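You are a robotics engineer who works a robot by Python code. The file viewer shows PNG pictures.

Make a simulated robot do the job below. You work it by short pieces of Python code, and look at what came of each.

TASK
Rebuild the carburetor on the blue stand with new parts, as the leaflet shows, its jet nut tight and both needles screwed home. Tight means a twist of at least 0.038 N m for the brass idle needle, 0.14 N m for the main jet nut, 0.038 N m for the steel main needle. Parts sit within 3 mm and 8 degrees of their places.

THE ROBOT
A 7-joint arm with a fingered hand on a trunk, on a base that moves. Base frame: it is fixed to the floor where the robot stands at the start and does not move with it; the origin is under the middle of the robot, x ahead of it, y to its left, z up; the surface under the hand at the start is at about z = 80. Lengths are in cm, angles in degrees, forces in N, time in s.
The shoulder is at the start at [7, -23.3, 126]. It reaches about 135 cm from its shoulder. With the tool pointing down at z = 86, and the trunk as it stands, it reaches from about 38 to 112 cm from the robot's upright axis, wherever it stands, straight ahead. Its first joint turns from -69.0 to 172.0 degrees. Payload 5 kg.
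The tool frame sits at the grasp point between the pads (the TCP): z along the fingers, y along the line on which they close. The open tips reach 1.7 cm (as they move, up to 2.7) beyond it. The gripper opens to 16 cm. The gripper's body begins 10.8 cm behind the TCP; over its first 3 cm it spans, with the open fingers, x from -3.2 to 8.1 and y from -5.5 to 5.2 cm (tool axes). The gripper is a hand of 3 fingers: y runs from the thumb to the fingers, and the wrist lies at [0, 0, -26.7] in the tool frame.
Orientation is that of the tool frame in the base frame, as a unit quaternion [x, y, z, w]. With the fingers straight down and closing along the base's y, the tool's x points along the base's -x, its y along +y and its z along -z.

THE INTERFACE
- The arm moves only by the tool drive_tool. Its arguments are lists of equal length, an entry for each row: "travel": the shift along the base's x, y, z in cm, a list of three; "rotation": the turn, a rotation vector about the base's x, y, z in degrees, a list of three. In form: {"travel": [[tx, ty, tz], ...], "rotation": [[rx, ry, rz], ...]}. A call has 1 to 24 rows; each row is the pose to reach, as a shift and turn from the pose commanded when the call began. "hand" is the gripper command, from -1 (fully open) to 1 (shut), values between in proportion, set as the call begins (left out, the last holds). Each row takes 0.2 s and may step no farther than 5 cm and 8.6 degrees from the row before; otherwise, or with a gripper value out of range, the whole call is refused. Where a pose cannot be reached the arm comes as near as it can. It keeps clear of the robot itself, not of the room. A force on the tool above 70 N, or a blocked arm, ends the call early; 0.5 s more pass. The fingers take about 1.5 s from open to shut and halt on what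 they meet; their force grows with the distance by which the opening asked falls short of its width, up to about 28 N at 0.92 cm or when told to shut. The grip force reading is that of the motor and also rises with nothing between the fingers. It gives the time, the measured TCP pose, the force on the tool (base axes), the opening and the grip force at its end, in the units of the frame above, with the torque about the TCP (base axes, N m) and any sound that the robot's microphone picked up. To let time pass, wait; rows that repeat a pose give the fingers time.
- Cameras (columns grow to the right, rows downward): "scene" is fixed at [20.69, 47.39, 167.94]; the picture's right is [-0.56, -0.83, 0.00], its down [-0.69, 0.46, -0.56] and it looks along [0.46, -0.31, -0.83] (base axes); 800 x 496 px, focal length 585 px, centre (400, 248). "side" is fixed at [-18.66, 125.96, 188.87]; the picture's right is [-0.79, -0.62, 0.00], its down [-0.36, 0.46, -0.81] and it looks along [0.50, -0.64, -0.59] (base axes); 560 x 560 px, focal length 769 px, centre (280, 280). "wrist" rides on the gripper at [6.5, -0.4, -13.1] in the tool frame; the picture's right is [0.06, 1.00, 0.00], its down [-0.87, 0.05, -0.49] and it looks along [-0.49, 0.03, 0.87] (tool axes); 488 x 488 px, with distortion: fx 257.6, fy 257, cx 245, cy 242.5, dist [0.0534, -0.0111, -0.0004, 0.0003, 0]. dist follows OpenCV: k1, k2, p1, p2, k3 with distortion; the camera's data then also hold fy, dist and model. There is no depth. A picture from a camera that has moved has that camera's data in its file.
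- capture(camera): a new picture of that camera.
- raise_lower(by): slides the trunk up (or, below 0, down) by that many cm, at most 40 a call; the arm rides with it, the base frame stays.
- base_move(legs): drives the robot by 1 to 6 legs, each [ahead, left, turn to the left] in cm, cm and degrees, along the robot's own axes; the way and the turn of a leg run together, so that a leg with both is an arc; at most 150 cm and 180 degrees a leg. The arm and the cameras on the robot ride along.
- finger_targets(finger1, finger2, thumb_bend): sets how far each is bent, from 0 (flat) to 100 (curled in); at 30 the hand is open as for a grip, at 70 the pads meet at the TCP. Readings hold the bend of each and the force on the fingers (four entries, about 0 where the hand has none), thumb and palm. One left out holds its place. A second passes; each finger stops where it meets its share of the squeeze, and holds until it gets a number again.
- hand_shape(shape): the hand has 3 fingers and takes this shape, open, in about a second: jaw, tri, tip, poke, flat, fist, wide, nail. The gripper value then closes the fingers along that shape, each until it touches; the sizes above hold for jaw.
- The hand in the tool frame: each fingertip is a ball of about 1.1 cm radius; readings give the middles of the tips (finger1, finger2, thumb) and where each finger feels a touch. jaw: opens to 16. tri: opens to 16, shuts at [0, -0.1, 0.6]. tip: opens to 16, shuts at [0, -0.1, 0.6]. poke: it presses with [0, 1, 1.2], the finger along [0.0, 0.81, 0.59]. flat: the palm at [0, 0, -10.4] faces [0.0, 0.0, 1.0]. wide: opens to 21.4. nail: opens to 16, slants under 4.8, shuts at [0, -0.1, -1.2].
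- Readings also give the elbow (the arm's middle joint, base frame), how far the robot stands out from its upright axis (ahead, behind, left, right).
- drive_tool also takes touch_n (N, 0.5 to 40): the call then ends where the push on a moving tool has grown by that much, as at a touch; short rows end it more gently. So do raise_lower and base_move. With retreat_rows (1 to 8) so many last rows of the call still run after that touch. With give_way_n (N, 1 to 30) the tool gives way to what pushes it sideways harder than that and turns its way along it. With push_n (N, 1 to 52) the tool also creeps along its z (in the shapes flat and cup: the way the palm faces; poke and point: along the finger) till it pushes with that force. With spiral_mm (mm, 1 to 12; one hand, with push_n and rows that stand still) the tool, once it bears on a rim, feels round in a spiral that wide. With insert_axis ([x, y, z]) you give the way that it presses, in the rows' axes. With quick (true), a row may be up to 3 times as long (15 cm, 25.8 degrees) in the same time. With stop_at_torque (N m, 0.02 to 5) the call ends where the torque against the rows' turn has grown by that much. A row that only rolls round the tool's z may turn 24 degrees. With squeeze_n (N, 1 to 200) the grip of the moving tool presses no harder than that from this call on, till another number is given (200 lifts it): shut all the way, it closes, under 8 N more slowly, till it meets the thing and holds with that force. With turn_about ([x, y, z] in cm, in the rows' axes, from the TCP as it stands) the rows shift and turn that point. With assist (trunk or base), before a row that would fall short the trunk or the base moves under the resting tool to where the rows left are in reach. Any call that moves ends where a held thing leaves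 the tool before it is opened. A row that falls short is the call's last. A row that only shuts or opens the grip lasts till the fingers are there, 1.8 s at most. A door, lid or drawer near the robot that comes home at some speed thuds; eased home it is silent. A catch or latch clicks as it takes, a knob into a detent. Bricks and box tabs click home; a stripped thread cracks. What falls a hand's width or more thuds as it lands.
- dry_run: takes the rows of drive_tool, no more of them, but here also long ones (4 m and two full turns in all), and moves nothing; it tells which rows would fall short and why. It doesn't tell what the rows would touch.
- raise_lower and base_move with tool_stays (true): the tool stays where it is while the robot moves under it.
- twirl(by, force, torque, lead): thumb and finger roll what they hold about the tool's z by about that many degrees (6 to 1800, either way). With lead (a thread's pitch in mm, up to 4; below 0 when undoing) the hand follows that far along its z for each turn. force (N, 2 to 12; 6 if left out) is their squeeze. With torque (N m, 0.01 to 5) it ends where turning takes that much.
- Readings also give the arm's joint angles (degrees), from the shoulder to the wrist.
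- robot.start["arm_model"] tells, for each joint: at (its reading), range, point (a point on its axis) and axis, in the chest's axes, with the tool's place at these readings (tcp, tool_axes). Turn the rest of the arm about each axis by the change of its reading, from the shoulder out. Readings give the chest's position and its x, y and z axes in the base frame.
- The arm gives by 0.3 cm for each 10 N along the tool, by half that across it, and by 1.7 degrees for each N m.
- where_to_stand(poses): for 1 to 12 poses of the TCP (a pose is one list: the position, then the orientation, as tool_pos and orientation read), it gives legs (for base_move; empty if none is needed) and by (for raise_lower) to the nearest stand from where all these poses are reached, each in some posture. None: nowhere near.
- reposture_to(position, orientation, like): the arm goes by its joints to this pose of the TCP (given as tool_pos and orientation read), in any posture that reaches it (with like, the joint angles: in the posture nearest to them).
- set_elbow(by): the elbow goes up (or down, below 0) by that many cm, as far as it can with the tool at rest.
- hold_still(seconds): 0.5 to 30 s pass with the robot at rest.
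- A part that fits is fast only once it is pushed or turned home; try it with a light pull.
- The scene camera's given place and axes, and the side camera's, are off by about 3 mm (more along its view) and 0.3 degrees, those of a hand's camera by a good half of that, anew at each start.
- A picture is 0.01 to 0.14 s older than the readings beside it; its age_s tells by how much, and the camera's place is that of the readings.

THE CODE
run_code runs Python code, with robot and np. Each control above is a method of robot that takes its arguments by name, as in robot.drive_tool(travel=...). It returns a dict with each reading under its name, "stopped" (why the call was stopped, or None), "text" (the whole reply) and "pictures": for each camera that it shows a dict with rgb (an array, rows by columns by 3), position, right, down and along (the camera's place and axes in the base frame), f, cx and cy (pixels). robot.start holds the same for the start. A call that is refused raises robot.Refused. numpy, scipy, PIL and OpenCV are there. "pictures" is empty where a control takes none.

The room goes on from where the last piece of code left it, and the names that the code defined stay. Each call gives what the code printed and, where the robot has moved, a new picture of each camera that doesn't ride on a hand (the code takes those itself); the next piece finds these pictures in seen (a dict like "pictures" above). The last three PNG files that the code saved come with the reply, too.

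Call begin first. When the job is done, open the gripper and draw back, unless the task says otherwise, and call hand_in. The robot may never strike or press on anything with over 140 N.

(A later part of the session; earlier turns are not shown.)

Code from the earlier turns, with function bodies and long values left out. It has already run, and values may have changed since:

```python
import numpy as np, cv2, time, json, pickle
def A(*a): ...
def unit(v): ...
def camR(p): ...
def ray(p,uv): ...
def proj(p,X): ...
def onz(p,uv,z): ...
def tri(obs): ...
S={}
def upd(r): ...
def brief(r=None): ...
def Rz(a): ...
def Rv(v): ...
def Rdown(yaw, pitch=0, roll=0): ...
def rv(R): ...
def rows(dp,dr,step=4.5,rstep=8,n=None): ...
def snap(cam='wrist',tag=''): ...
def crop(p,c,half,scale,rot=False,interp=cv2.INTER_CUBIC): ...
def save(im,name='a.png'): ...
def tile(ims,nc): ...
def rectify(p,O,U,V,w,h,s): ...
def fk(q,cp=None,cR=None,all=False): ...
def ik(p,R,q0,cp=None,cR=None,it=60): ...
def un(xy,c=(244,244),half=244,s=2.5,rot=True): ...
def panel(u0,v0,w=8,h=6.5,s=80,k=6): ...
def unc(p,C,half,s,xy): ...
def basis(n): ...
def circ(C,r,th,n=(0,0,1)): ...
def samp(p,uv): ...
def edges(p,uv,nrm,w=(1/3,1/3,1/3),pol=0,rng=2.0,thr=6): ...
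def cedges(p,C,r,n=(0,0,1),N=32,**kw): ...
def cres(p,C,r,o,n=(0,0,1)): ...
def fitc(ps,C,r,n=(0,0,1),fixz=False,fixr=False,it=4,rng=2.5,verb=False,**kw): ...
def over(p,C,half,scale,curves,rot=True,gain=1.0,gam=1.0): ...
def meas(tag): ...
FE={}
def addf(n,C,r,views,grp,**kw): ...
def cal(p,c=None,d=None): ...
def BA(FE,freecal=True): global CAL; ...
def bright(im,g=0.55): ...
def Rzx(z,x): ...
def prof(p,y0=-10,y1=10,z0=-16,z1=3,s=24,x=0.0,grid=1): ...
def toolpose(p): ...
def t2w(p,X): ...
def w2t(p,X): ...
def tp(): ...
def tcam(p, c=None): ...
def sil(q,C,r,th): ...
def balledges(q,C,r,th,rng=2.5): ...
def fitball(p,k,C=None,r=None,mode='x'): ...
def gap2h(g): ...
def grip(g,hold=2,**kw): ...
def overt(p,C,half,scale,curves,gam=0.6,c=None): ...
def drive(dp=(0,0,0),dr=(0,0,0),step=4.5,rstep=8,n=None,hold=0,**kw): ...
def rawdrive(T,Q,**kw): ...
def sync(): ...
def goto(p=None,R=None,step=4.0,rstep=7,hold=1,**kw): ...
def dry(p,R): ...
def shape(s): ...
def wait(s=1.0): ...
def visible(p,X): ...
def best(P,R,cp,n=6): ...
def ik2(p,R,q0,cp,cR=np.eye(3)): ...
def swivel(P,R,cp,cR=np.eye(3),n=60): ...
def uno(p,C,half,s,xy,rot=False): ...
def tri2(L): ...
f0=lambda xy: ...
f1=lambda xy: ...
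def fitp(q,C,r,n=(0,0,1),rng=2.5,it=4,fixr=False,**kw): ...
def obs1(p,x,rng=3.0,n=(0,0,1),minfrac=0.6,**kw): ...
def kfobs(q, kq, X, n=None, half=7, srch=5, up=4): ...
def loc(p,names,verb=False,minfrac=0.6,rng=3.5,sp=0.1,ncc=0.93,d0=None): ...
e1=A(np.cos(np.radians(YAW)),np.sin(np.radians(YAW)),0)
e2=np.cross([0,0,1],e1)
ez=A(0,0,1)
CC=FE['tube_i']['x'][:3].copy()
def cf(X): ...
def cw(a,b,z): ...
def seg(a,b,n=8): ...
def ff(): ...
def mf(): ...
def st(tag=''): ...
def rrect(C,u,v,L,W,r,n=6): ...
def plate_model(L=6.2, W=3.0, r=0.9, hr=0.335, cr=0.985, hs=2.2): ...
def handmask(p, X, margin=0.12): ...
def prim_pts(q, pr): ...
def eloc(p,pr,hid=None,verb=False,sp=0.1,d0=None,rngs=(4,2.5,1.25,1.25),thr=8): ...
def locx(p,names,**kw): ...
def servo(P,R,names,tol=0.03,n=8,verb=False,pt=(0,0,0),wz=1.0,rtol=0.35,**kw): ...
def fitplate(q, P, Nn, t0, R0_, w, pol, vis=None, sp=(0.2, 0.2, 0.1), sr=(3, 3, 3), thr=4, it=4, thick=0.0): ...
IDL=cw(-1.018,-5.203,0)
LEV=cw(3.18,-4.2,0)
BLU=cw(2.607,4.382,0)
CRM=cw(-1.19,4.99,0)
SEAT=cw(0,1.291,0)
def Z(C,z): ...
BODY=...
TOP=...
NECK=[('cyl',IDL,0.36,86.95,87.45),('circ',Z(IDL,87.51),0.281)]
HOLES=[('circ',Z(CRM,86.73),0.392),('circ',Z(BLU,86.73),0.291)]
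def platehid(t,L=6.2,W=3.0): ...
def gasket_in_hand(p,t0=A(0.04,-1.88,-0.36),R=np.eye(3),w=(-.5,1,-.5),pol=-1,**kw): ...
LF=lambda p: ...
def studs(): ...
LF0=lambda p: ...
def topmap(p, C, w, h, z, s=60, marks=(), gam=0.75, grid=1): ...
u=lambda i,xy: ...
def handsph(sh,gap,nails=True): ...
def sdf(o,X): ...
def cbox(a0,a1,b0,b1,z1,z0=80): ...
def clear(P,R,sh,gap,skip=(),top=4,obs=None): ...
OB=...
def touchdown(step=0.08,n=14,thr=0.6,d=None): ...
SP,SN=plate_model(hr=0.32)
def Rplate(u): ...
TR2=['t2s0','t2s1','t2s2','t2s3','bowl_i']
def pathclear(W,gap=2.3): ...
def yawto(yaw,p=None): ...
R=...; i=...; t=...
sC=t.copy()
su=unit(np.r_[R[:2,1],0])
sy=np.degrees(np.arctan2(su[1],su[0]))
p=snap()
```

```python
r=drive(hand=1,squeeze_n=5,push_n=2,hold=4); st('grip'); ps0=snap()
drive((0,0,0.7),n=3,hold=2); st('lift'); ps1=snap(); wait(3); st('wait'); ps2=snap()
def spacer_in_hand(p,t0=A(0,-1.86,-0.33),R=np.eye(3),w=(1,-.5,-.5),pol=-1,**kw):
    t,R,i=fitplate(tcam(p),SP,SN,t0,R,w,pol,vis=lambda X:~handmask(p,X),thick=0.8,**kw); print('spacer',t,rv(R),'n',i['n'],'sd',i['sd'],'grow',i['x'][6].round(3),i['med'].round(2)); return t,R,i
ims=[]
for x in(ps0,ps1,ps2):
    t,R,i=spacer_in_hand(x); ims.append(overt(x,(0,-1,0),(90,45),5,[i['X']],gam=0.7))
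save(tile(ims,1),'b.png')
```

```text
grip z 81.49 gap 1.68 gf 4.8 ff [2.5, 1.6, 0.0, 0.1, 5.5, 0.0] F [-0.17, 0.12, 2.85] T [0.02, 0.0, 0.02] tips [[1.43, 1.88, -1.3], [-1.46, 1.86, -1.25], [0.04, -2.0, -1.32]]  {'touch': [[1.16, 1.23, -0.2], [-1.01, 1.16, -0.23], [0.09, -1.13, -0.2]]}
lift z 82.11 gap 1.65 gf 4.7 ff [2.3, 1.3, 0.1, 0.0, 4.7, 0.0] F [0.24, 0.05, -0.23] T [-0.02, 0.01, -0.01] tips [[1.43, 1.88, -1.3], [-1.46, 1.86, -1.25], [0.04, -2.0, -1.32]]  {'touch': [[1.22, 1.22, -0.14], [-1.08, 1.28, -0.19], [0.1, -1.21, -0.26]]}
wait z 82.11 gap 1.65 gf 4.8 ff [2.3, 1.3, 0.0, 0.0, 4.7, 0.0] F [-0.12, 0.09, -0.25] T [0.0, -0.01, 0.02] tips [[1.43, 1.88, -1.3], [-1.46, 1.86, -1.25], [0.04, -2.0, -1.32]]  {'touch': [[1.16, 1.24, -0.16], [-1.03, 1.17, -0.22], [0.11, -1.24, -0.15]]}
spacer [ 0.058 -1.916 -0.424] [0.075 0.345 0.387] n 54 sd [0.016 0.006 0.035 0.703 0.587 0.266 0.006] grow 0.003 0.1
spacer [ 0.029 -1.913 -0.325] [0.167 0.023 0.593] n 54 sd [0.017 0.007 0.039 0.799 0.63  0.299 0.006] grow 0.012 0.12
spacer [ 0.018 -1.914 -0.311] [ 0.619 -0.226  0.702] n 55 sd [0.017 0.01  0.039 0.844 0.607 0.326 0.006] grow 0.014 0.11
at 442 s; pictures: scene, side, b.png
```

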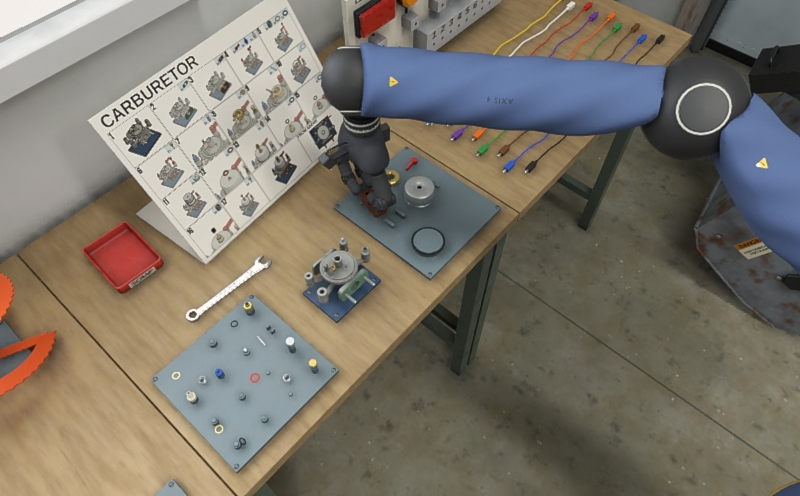

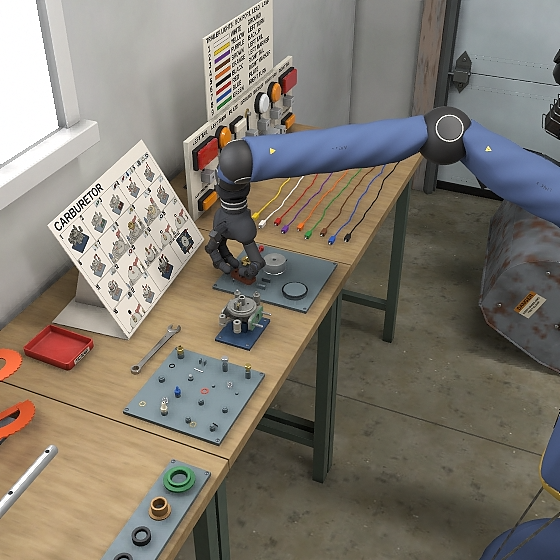

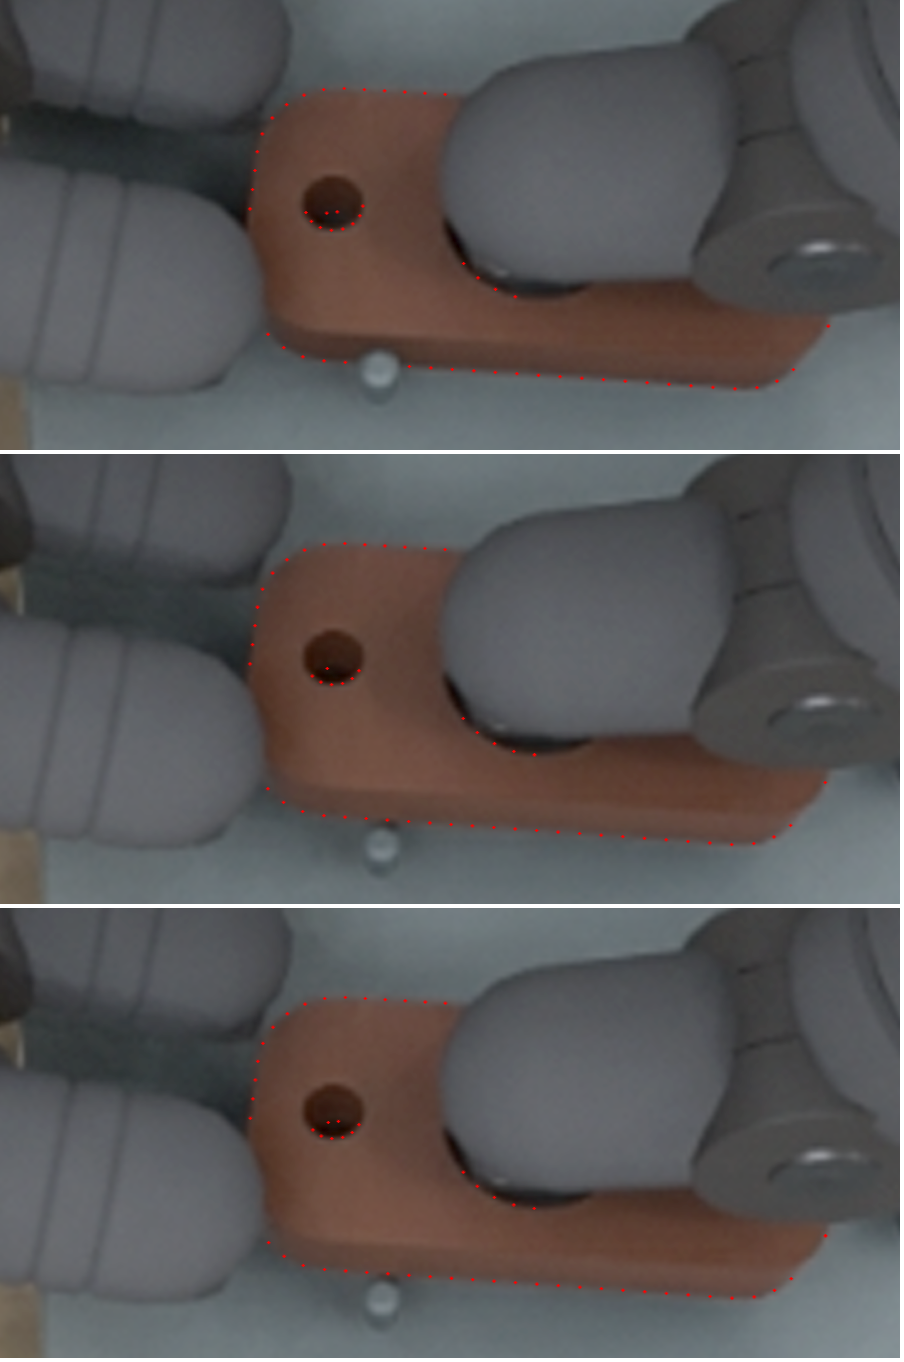

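```python
drive((0,0,4.5),step=1.5); goto((72,4,86.5),step=2.5); yawto(194.63); st()
r=upd(robot.base_move(legs=[[-16,0,0]],tool_stays=True)); print(r['robot x, y, heading'],r['stopped'],r['tool_pos']); sync(); st()
p=snap(); t,R,i=spacer_in_hand(p)
drive((0,0,5.5),step=2,hold=0)
goto(cw(-9,-1.9,92),Rdown(194.63),step=2.5); st()
goto(cw(-9,-1.9,90),Rdown(194.63,-45),rstep=5)
goto(cw(-9,-1.9,86.0),Rdown(194.63,-90),rstep=5); st(); print(S['r']['joint angles'])
p=snap(); t,R,i=spacer_in_hand(p); eloc(p,BODY+TOP+NECK+HOLES,hid=platehid(t),verb=True)
save(over(p,cw(-4,0,86),(120,80),6,[p['eX'],p['eXbad'],t2w(p,i['X'])],gam=0.7,rot=False),'b.png')
```

```text
z 86.42 gap 1.66 gf 4.6 ff [2.2, 1.9, 0.0, 0.0, 5.3, 0.1] F [0.4, -1.3, -0.9] T [-0.04, 0.03, -0.01] tips [[1.43, 1.88, -1.3], [-1.46, 1.86, -1.25], [-0.02, -1.97, -1.42]]  {'touch': [[1.19, 1.15, -0.21], [-1.25, 1.16, -0.17], [0.04, -1.23, -0.09]]}
[-29.15, -0.44, -0.3] None [72.16, 4.04, 86.33]
 z 86.33 gap 1.68 gf 5.0 ff [1.9, 1.9, 0.0, 0.1, 5.3, 0.0] F [-0.7, -0.3, -0.1] T [-0.02, -0.03, 0.0] tips [[1.43, 1.88, -1.3], [-1.46, 1.86, -1.25], [-0.02, -1.97, -1.42]]  {'touch': [[1.19, 1.22, -0.13], [-1.17, 1.16, -0.12], [-0.03, -1.13, -0.23]]}
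spacer [ 0.052 -1.91  -0.375] [ 1.128 -1.029  0.957] n 62 sd [0.014 0.006 0.033 0.631 0.576 0.23  0.005] grow 0.001 0.1
 z 92.0 gap 1.68 gf 5.1 ff [1.8, 1.9, 0.0, 0.0, 5.2, 0.1] F [0.0, 0.5, 0.3] T [-0.01, 0.0, -0.03] tips [[1.43, 1.88, -1.3], [-1.46, 1.86, -1.25], [-0.02, -1.97, -1.42]]  {'touch': [[1.22, 1.23, -0.14], [-1.22, 1.21, -0.24], [-0.05, -1.18, -0.2]]}
STOPPED stopped in row 5: the held thing left the tool; the commanded pose is now the measured one
 z 88.71 gap 0.35 gf 0.1 ff [0.1, 0.1, 0.1, 0.0, 0.0, 0.1] F [0.7, 0.2, 0.4] T [0.0, 0.02, 0.0] tips [[1.55, 1.16, -1.19], [-1.46, 1.13, -1.17], [-0.08, -1.31, -1.28]] stopped in row 5: the held thing left the tool; the commanded pose is now the measured one 
[126.3, -0.9, -120.7, 101.7, -49.9, -31.7, -92.3]
numpy/_core/fromnumeric.py:3860: RuntimeWarning: Mean of empty slice.
  return _methods._mean(a, axis=axis, dtype=dtype,
numpy/_core/_methods.py:144: RuntimeWarning: invalid value encountered in scalar divide
  ret = ret.dtype.type(ret / rcount)
spacer [ 0.   -1.86 -0.33] [ 0.  0. -0.] n 0 sd [0.2  0.2  0.1  3.   3.   3.   0.02] grow 0.0 nan
eloc [ 0.06   0.101  0.069 -0.057  0.042  0.014] sd [0.012 0.016 0.014] n 352 inl 272 med 0.2
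at 467 s; pictures: scene, side, b.png
```

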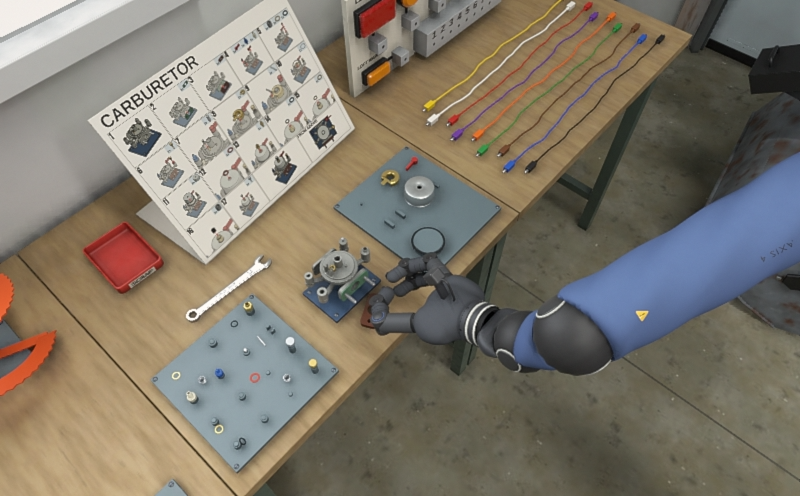

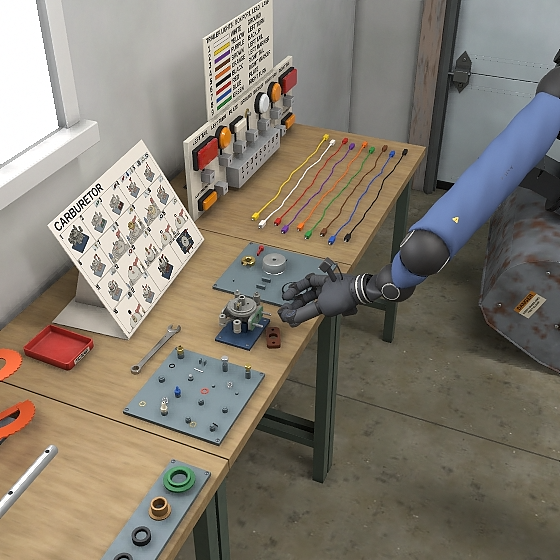

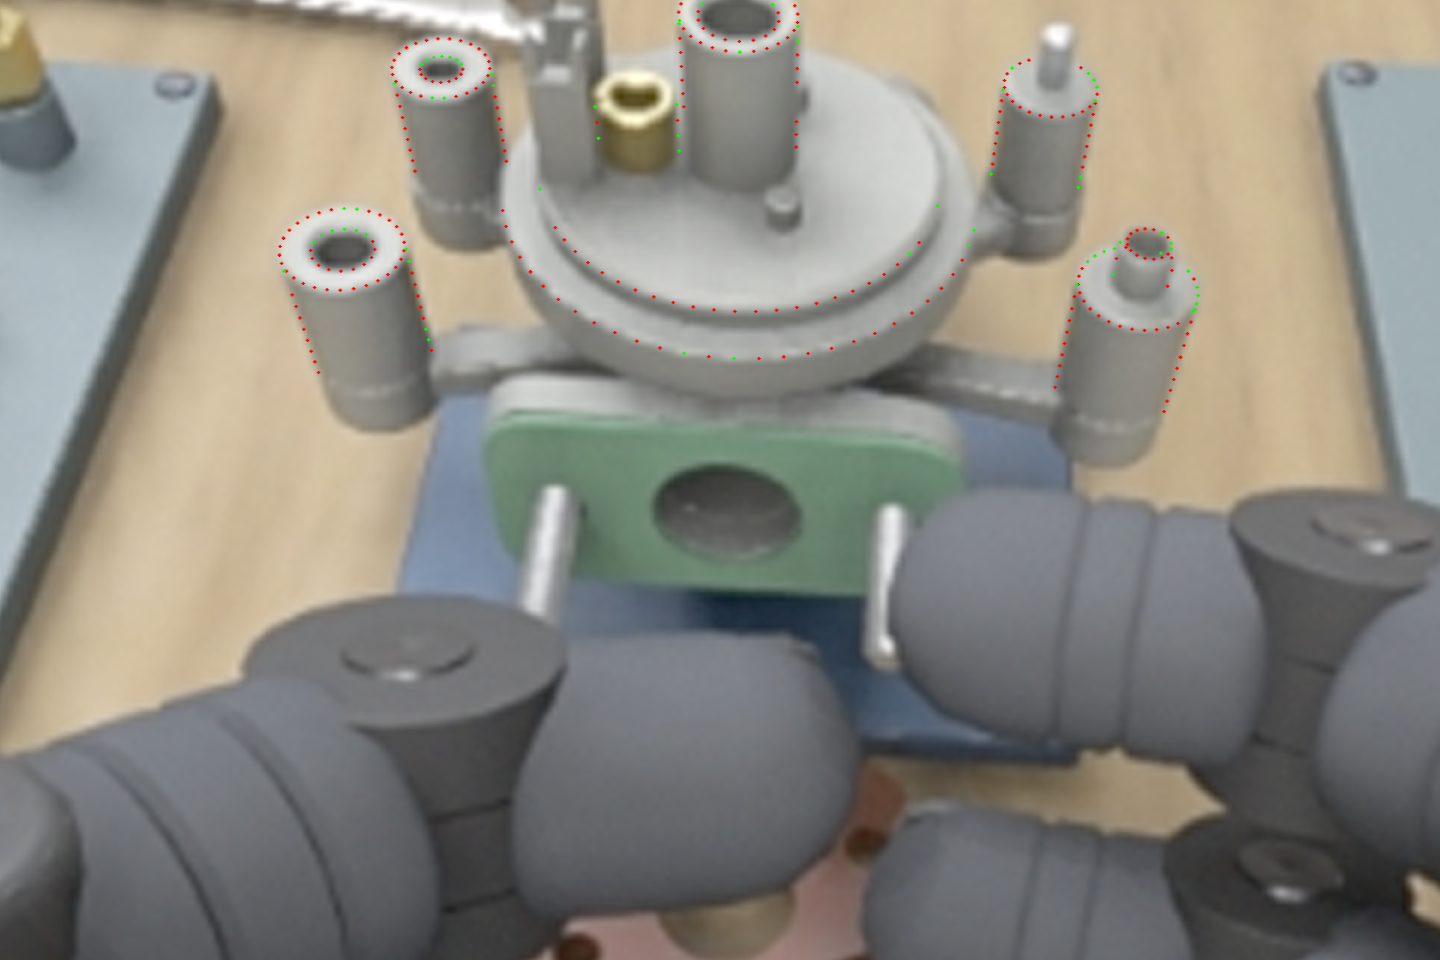

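```python
print(S['r']['text'][:200])
grip(6,hold=2); goto(cw(-9,-1,93),Rdown(194.63,-20)); shape('wide'); goto(cw(-8,0,91),Rdown(194.63,-15))
p=snap(); eloc(p,BODY+TOP+NECK+HOLES,verb=True); pA=p
save(topmap(p,cw(-7,0,0),22,16,81.05,55),'a.png')
```

```text
time: 467.1
tool_pos: [60.3, 23.35, 88.71]
orientation: [0.854, 0.109, 0.504, -0.067]
wrist_force: [0.7, 0.2, 0.4]
torque: [0.0, 0.02, 0.0]
finger_gap: 0.35
gripper_force: 0.1
shape: nail
bend: [74.0,
eloc [ 0.067  0.006  0.081 -0.013  0.022  0.012] sd [0.014 0.014 0.008] n 281 inl 202 med 0.25
at 472 s; pictures: scene, side, a.png
```

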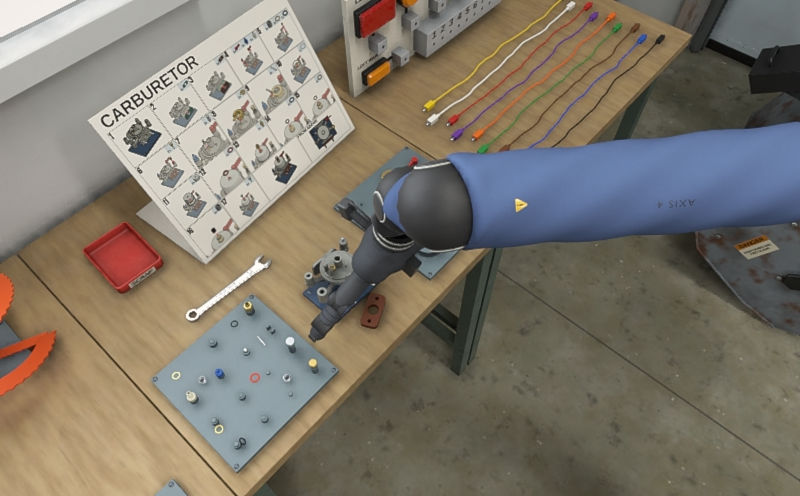

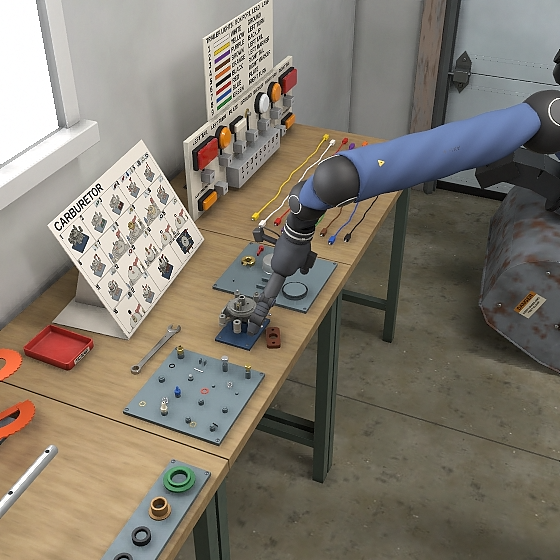

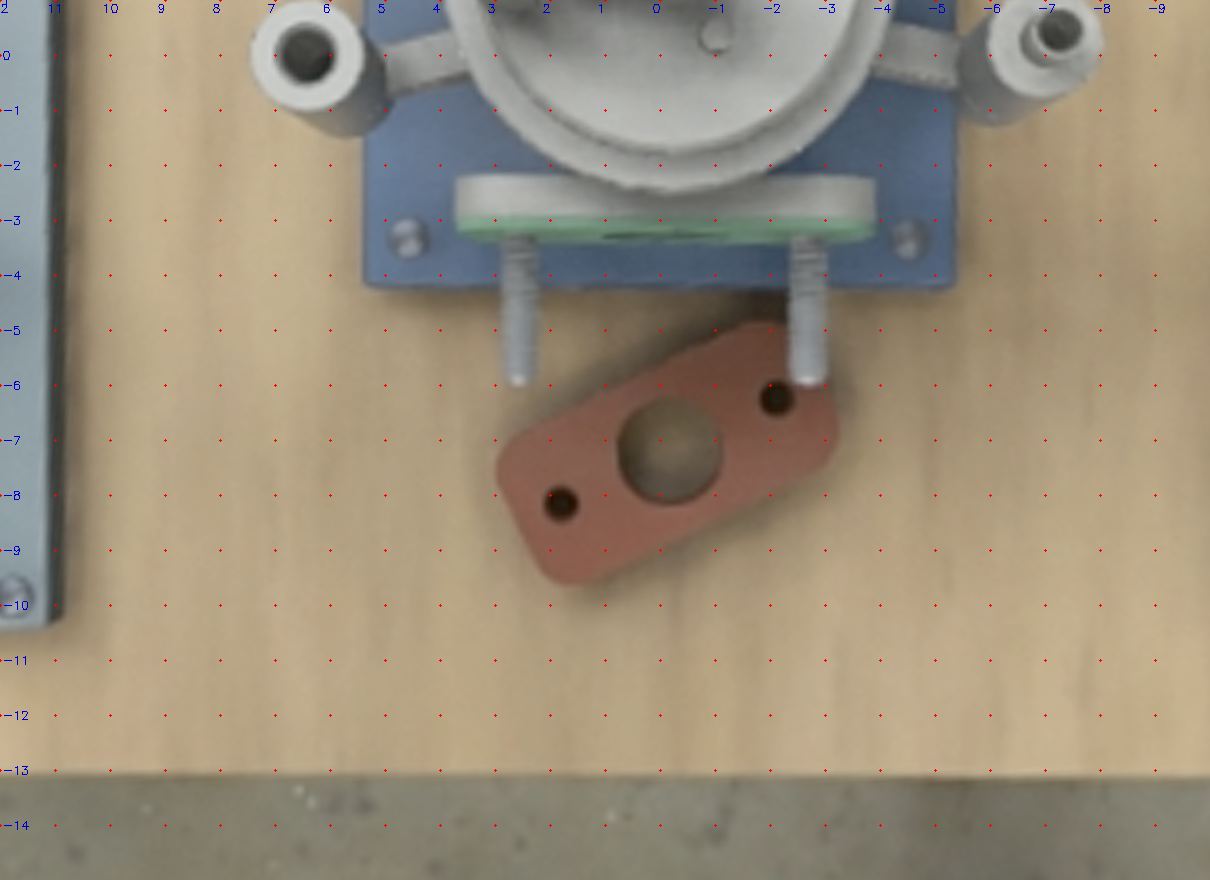

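```python
def hbox(a0,a1,b0,b1,z0,z1): return cbox(a0,a1,b0,b1,z1,z0)
OB.update({'plate':cbox(-4.2,4.2,-5.4,5.4,80.9),'flange':hbox(-3.55,-2.7,-3.2,3.2,83.3,86.45),'studL':hbox(-5.87,-3.4,1.95,2.45,84.63,85.15),'studR':hbox(-5.87,-3.4,-2.45,-1.95,84.63,85.15),
'rim':('cyl',CC,3.08,87.13,83),'deck':('cyl',CC,2.58,87.42,83),'tube':('cyl',CC,0.7,89.52,87),'seat':('cyl',SEAT,0.51,88.38,87),'fork':hbox(-0.75,0.75,1.75,2.55,87,89.6),
'pCRM':('cyl',CRM,0.78,86.76,84),'pBLU':('cyl',BLU,0.68,86.76,84),'pIDL':('cyl',IDL,0.79,86.83,84),'nIDL':('cyl',IDL,0.37,87.52,84),'pLEV':('cyl',LEV,0.68,86.75,84),'nLEV':('cyl',LEV,0.25,87.55,84),'bflange':hbox(3.2,3.7,-2.75,2.75,83.3,86.45),
'tray1':cbox(-10.5,11,10.9,32,80.87),'tray2':cbox(-10.9,13.4,-11.3,-32.2,80.92),'steelN':('cyl',(62.75,40.05),0.75,84.2),'brassN':('cyl',cw(-7.75,13.6,0),0.75,84.2)})
u0=unit(cw(-6.25,-2.1,0)-cw(-8.15,1.8,0))
t,R,i=fitplate(cal(pA),SP,SN,cw(-7.2,-0.17,81.05),Rplate(u0),(1,-1.2,0.2),-1,thick=0.8,sp=(.3,.3,.2),sr=(0.3,0.3,4),it=5); print(cf(t),R[:,1],i['n'],i['sd'])
sC=t.copy(); su=unit(np.r_[R[:2,1],0])
Rt=Rdown(194.63,-18,7); tb=A(0,-3.7,0.5)
Pd=Z(sC,sC[2]+0.67)-Rt@tb
OB['bench']=cbox(-13.4,60,-60,60,80.27,70)
print(clear(Pd,Rt,'tip',5,top=6)); print(clear(Pd-e1*2.2+e2*1.0,Rt,'tip',5,top=4))
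H=handsph('tip',5); X=H[:,:3]@Rt.T+Pd; print([(X[H[:,4]==k,2]-H[H[:,4]==k,3]).min() for k in range(3)])
print(dry(Pd,Rt))
```

```text
[-7.221 -0.163 81.149] [ 0.65 -0.76 -0.  ] 127 [0.007 0.006 0.048 0.281 0.285 0.142 0.004]
[(0.17, 'bench', 2), (0.95, 'studL', 2), (1.97, 'plate', 2), (2.24, 'studR', 2), (2.76, 'flange', 2), (2.91, 'tray2', 1)]
[(0.17, 'bench', 2), (3.04, 'studL', 2), (3.57, 'plate', 0), (3.8, 'tray2', 1)]
[np.float64(81.72733607184429), np.float64(80.80028508871945), np.float64(80.44118858342901)]
every row is in reach
fingertips at the last pose, as now bent (base frame): [[66.1, 10.9, 85.5], [63.3, 10.1, 84.6], [59.5, 33.5, 82.6]]
at 472 s; pictures: scene, side
```

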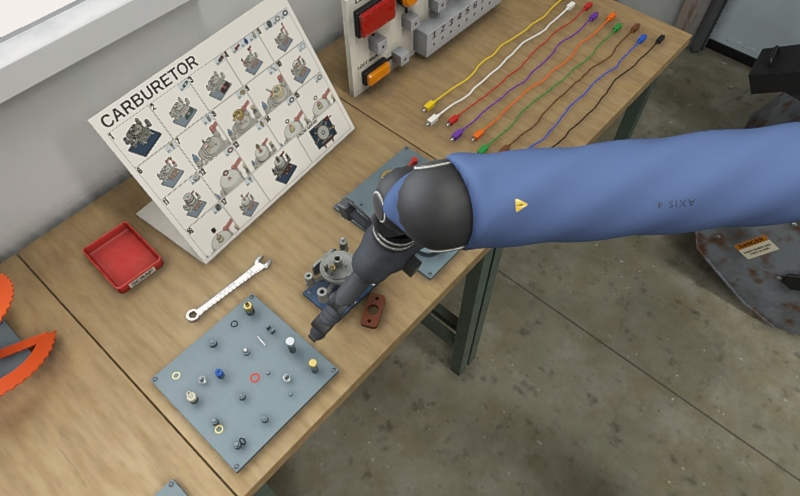

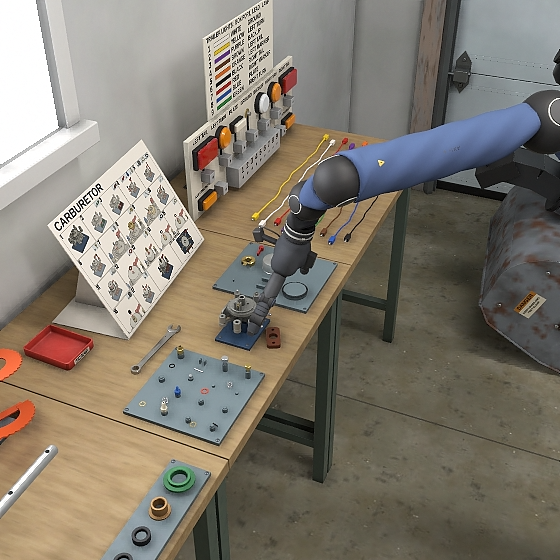

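```python
goto(cw(-10,-3,93),Rt); shape('tip'); grip(5,hold=3)
LC=lambda p:eloc(p,BODY+TOP+NECK+HOLES)
goto(Pd-Rt[:,2]*4); goto(Pd-Rt[:,2]*1.5,step=1.5)
p=servo(Z(sC,sC[2]+1.6),Rt,LC,pt=tb,tol=0.06,n=3)
drive((0,0,-0.5),hold=1); print(touchdown(0.08,8,0.5)); st()
drive((0,0,0.08)); 
drive(-e1*2.4+e2*0.6,step=0.4,hold=1); st()
drive((0,0,3),step=1,hold=1); p=snap(); LC(p)
save(topmap(p,cw(-7,0,0),22,16,81.1,55),'a.png')
```

```text
servo end [-0.034  0.012  0.045] [-0.129  0.211 -0.217] it 2 n 10
True
 z 82.8 gap 5.0 gf 0.1 ff [0.0, 0.0, 0.0, 0.0, 0.7, 0.0] F [0.0, -0.3, 0.2] T [0.02, -0.02, 0.01] tips [[1.51, 3.43, 0.59], [-1.52, 3.48, 0.58], [0.04, -3.78, 0.56]]  {'touch': [None, None, [0.64, -4.11, 1.81]]}
 z 82.97 gap 5.0 gf 0.2 ff [0.0, 0.2, 0.0, 0.0, 0.0, 0.1] F [0.1, -0.2, 0.0] T [0.0, 0.03, 0.0] tips [[1.51, 3.43, 0.59], [-1.52, 3.48, 0.58], [0.04, -3.78, 0.56]]
at 486 s; pictures: scene, side, a.png
```

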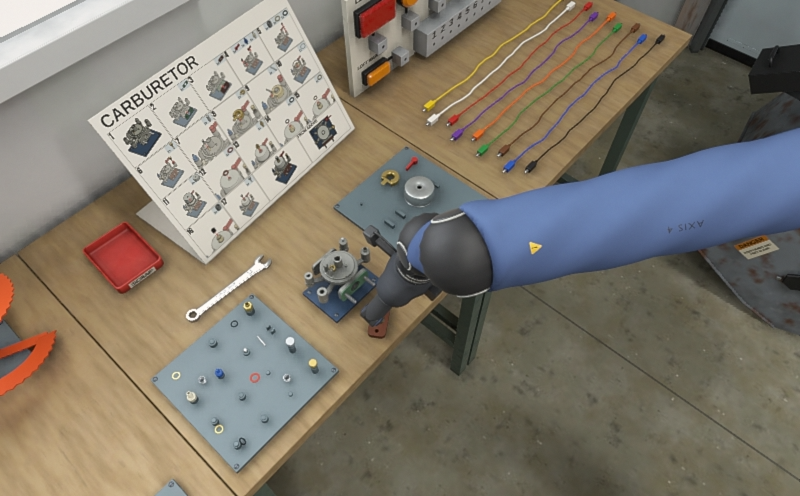

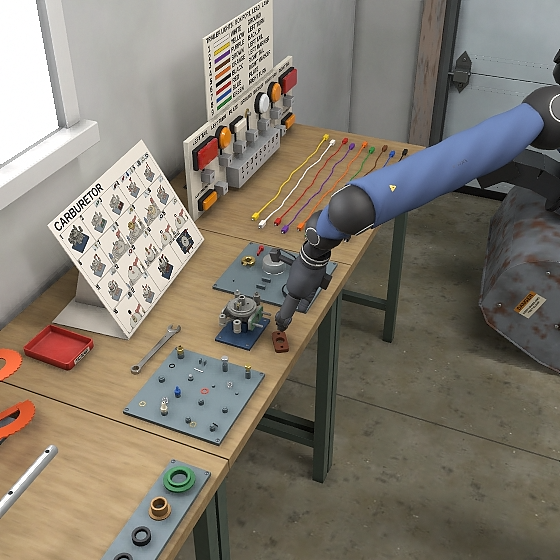

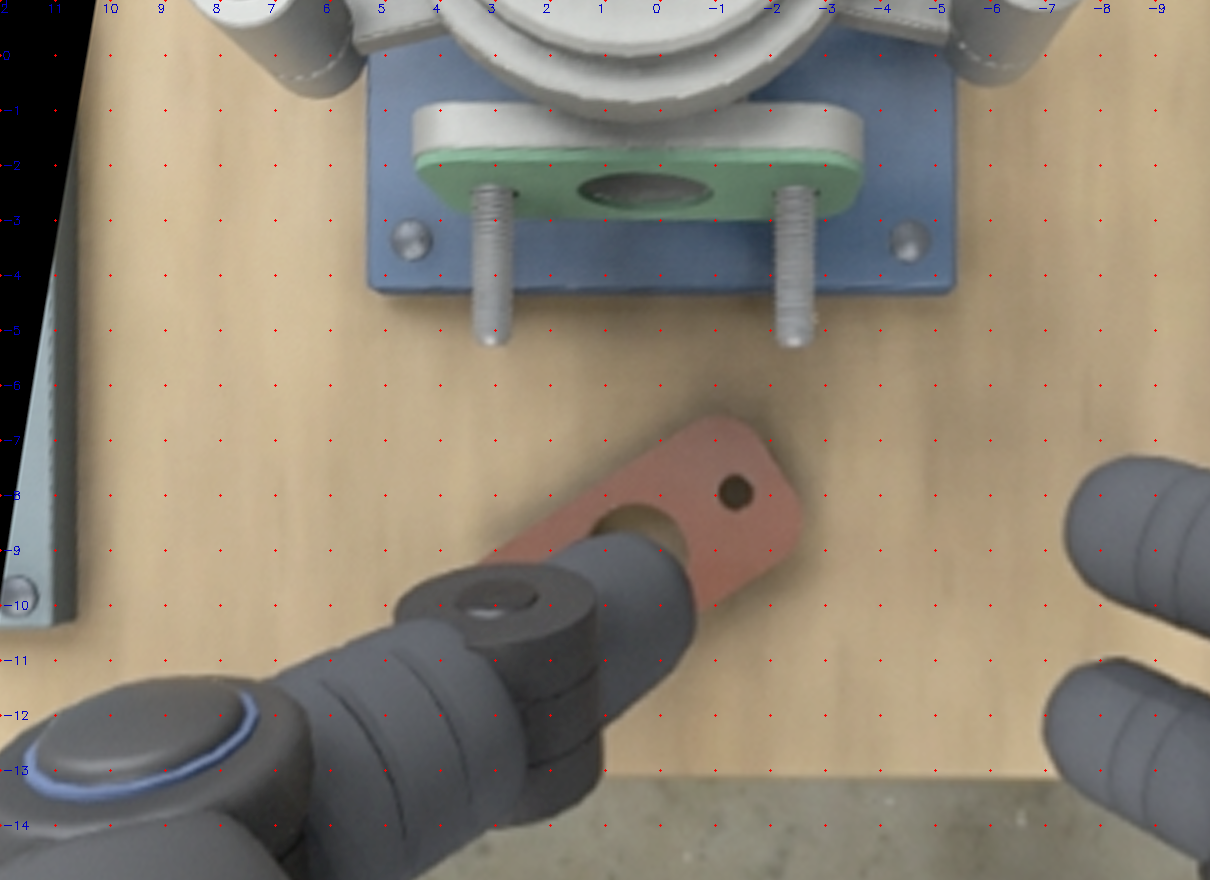

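```python
goto(cw(-8,-1,90),Rdown(194.63,-10)); p=snap(); LC(p); pA=p
u0=unit(e1*0.545-e2*0.84)
t,R,i=fitplate(cal(p),SP,SN,cw(-9.15,0.45,81.1),Rplate(u0),(1,-1.2,0.2),-1,vis=lambda X:~handmask(p,w2t(p,X)),thick=0.8,sp=(.3,.3,.05),sr=(0.3,0.3,4),it=5); print(cf(t),R[:,1],i['n'],i['sd'])
sC=t.copy(); su=unit(np.r_[R[:2,1],0]); sy=np.degrees(np.arctan2(su[1],su[0])); print(sy)
for s_,yaw in((1,sy+270),(-1,sy+90)): print(yaw,clear(Z(sC,80.75)+s_*su*2,Rdown(yaw),'nail',2.1))
save(over(p,sC,(130,90),5,[i['X']],gam=0.7),'b.png')
```

```text
[-9.168  0.483 81.06 ] [ 0.73  -0.683 -0.002] 115 [0.008 0.006 0.036 0.28  0.283 0.161 0.004]
-43.09172479702925
226.90827520297074 [(0.32, 'flange', 0), (0.45, 'pIDL', 0), (0.61, 'bench', 2), (0.66, 'plate', 0)]
46.90827520297075 [(-0.08, 'studR', 2), (0.61, 'bench', 2), (1.75, 'flange', 2), (2.74, 'plate', 2)]
at 487 s; pictures: scene, side, b.png
```

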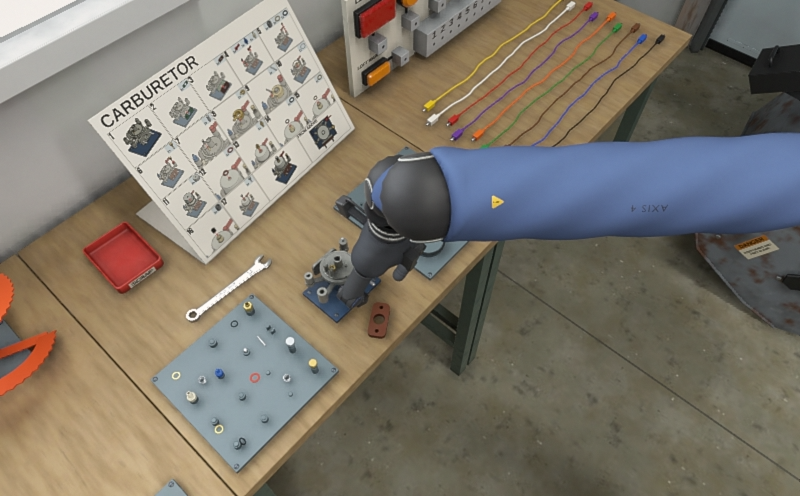

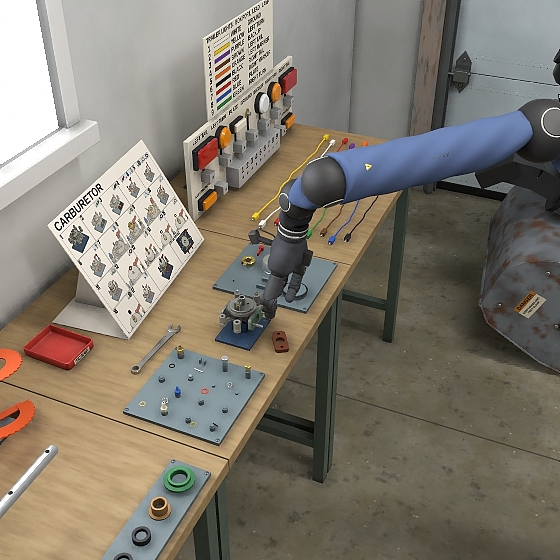

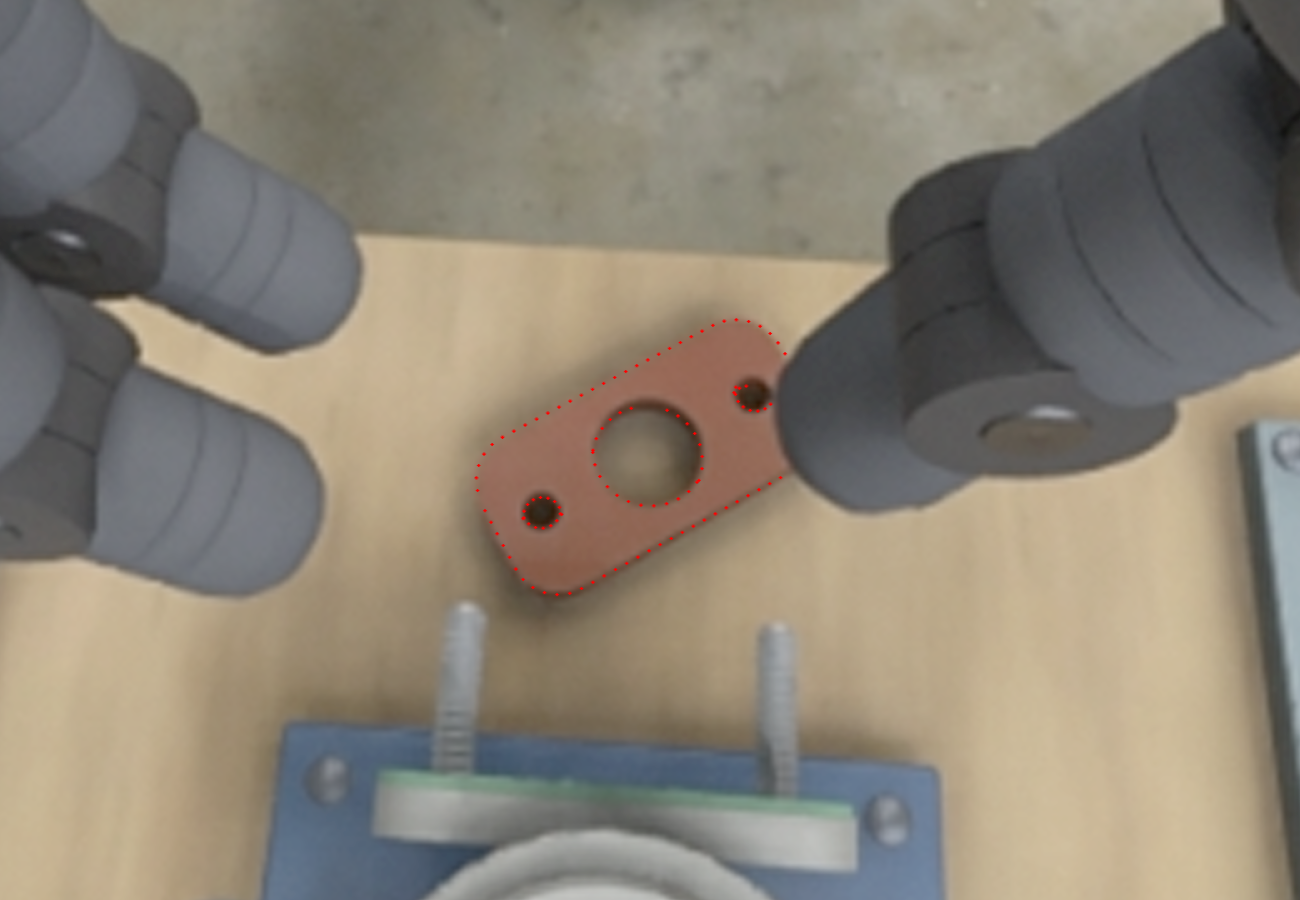

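```python
Pd=Z(sC,sC[2]+0.9)-Rt@tb
print(clear(Pd,Rt,'tip',5,top=3),clear(Pd-e2*3.2-e1*0.3,Rt,'tip',5,top=3))
goto(Pd-Rt[:,2]*3,Rt); goto(Pd+ez*1.0,step=1.5)
p=servo(Z(sC,sC[2]+1.6),Rt,LC,pt=tb,tol=0.06,n=3)
drive((0,0,-0.45),hold=1); print(touchdown(0.08,8,0.5)); st()
drive((0,0,0.08)); 
drive(-e1*0.3-e2*3.2,step=0.4,hold=1); st()
drive((0,0,3),step=1,hold=1)
goto(cw(-9,-3,90),Rdown(194.63,-10)); shape('wide'); p=snap(); LC(p); pA=p
save(topmap(p,cw(-7,-2,0),22,16,81.1,55),'a.png')
```

```text
[(0.31, 'bench', 2), (2.77, 'studL', 2), (3.53, 'plate', 0)] [(0.31, 'bench', 2), (0.88, 'tray2', 1), (3.01, 'ped', 0)]
servo end [0.052 0.038 0.049] [ 0.494  0.24  -0.07 ] it 3 n 4
True
 z 82.54 gap 5.0 gf 0.0 ff [0.1, 0.0, 0.1, 0.0, 0.8, 0.1] F [-0.2, 0.0, 1.1] T [0.02, 0.0, 0.01] tips [[1.51, 3.43, 0.59], [-1.52, 3.48, 0.58], [0.04, -3.78, 0.56]]  {'touch': [None, None, [-0.16, -3.67, 1.2]]}
 z 82.67 gap 5.0 gf 0.1 ff [0.0, 0.0, 0.0, 0.0, 0.1, 0.0] F [0.1, 0.7, -0.3] T [0.04, -0.01, -0.01] tips [[1.51, 3.43, 0.59], [-1.52, 3.48, 0.58], [0.04, -3.78, 0.56]]
at 501 s; pictures: scene, side, a.png
```

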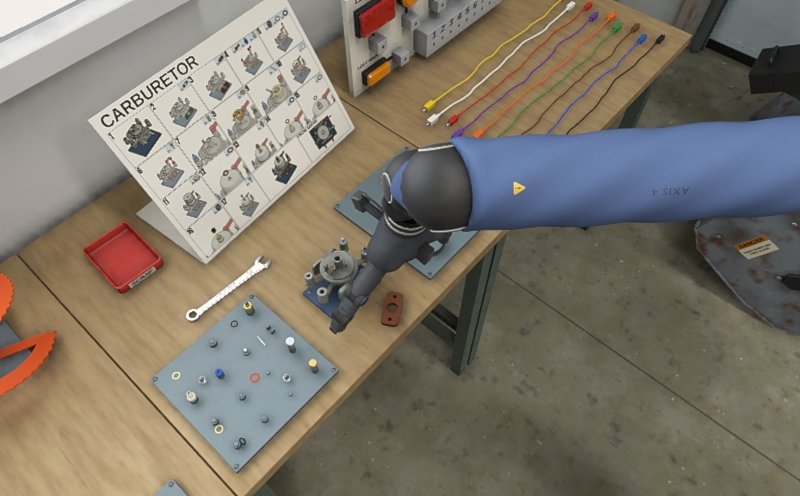

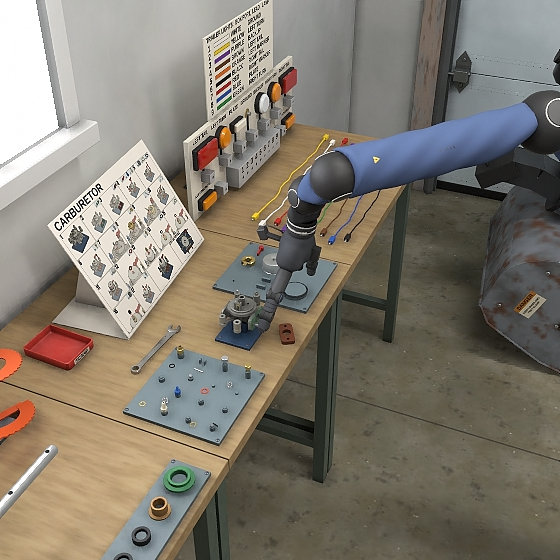

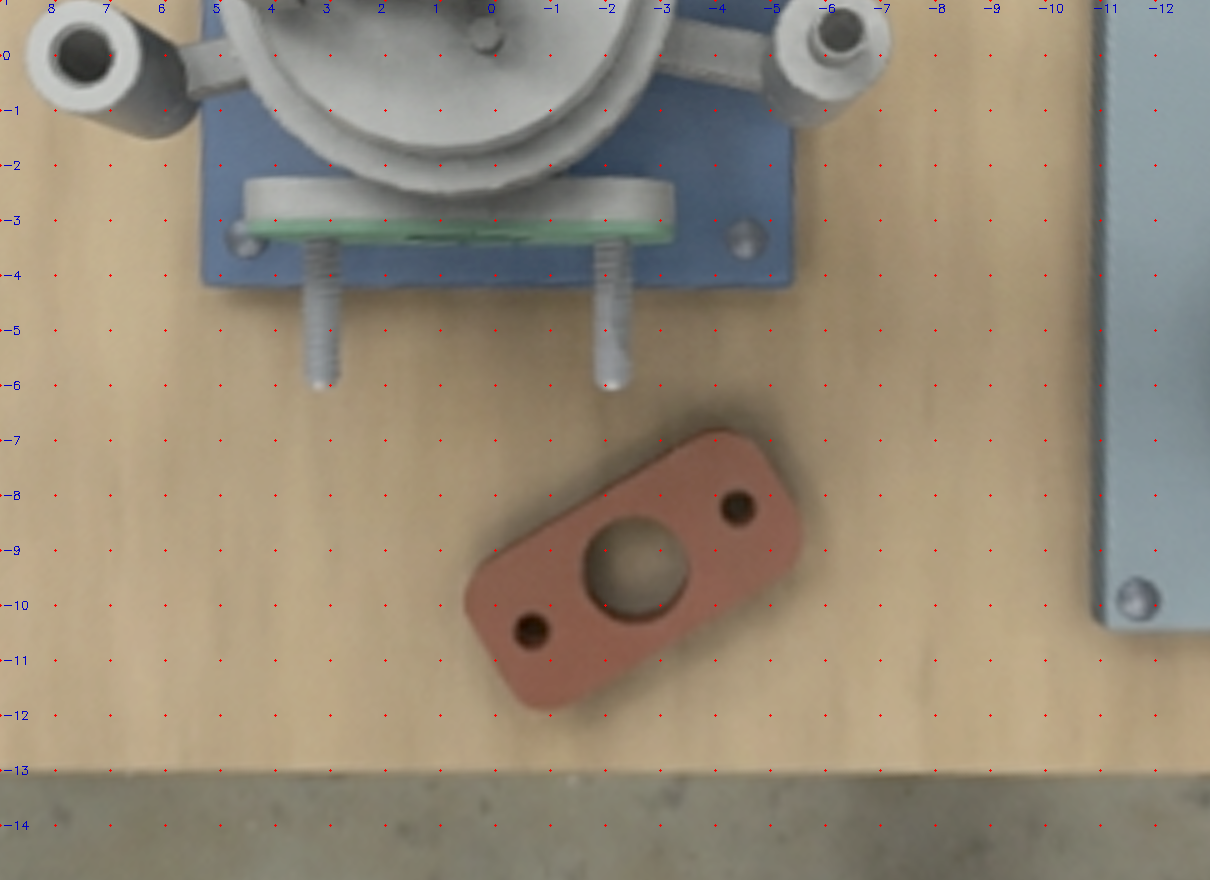

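```python
u0=unit(cw(-8.22,-4.42,0)-cw(-10.47,-0.66,0))
t,R,i=fitplate(cal(pA),SP,SN,cw(-9.33,-2.55,81.07),Rplate(u0),(1,-1.2,0.2),-1,thick=0.8,sp=(.3,.3,.03),sr=(0.3,0.3,4),it=5); print(cf(t),R[:,1],i['n'],i['sd'])
sC=t.copy(); su=unit(np.r_[R[:2,1],0]); sy=np.degrees(np.arctan2(su[1],su[0])); yaw=sy+90
print(yaw,[clear(Z(sC,z)-su*2,Rdown(yaw),'nail',2.1,top=2) for z in(80.75,82,83.5)])
goto(cw(-9,-3,95),Rdown(194.63)); shape('nail'); grip(2.1,hold=3); yawto(yaw,Z(sC,92)-su*2); print(S['r']['joint angles'])
goto(Z(sC,82.5)-su*1.98,step=2.5)
p=servo(Z(sC,81.15)-su*1.98,Rdown(yaw),LC,tol=0.04,n=6,wz=0.3,verb=True)
t,R,i=spacer_in_hand(p,w2t(p,sC),w=(1,-1.2,0.2),sp=(.2,.2,.05),sr=(.3,.3,2)); print(w2t(p,sC))
save(overt(p,(0,-1,0),(130,100),5,[i['X'],w2t(p,p['eX'])],gam=0.7),'b.png')
```

```text
[-9.405 -2.532 81.06 ] [ 0.708 -0.706 -0.001] 131 [0.006 0.005 0.025 0.278 0.281 0.143 0.003]
45.11283524994928 [[(0.61, 'bench', 2), (2.22, 'studR', 2)], [(1.86, 'bench', 2), (2.01, 'studR', 2)], [(1.91, 'studR', 2), (3.29, 'studL', 1)]]
SHORT by [-0.352 -0.114  0.34 ] [-0.157  0.326 -0.075] [125.2, -20.9, -135.8, 42.4, -76.3, 63.9, -137.6]
[125.0, -19.2, -131.5, 48.5, -72.9, 59.3, 18.9]
SHORT by [-0.205  0.104  0.42 ] [ 0.114 -0.573  0.19 ] [118.8, -15.8, -126.0, 54.4, -69.8, 47.8, 24.4]
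 servo [-0.236  0.016 -0.85 ] [-0.036 -0.497 -0.053] 4
 servo [ 0.056 -0.047 -0.142] [-0.1    0.201  0.016] 2
servo: too few features 1
spacer [ 0.087 -1.951  0.011] [ 0.04   0.146 -0.635] n 33 sd [0.019 0.007 0.043 0.294 0.287 0.342 0.005] grow -0.012 0.22
[ 0.113 -1.927 -0.017]
at 515 s; pictures: scene, side, b.png
```

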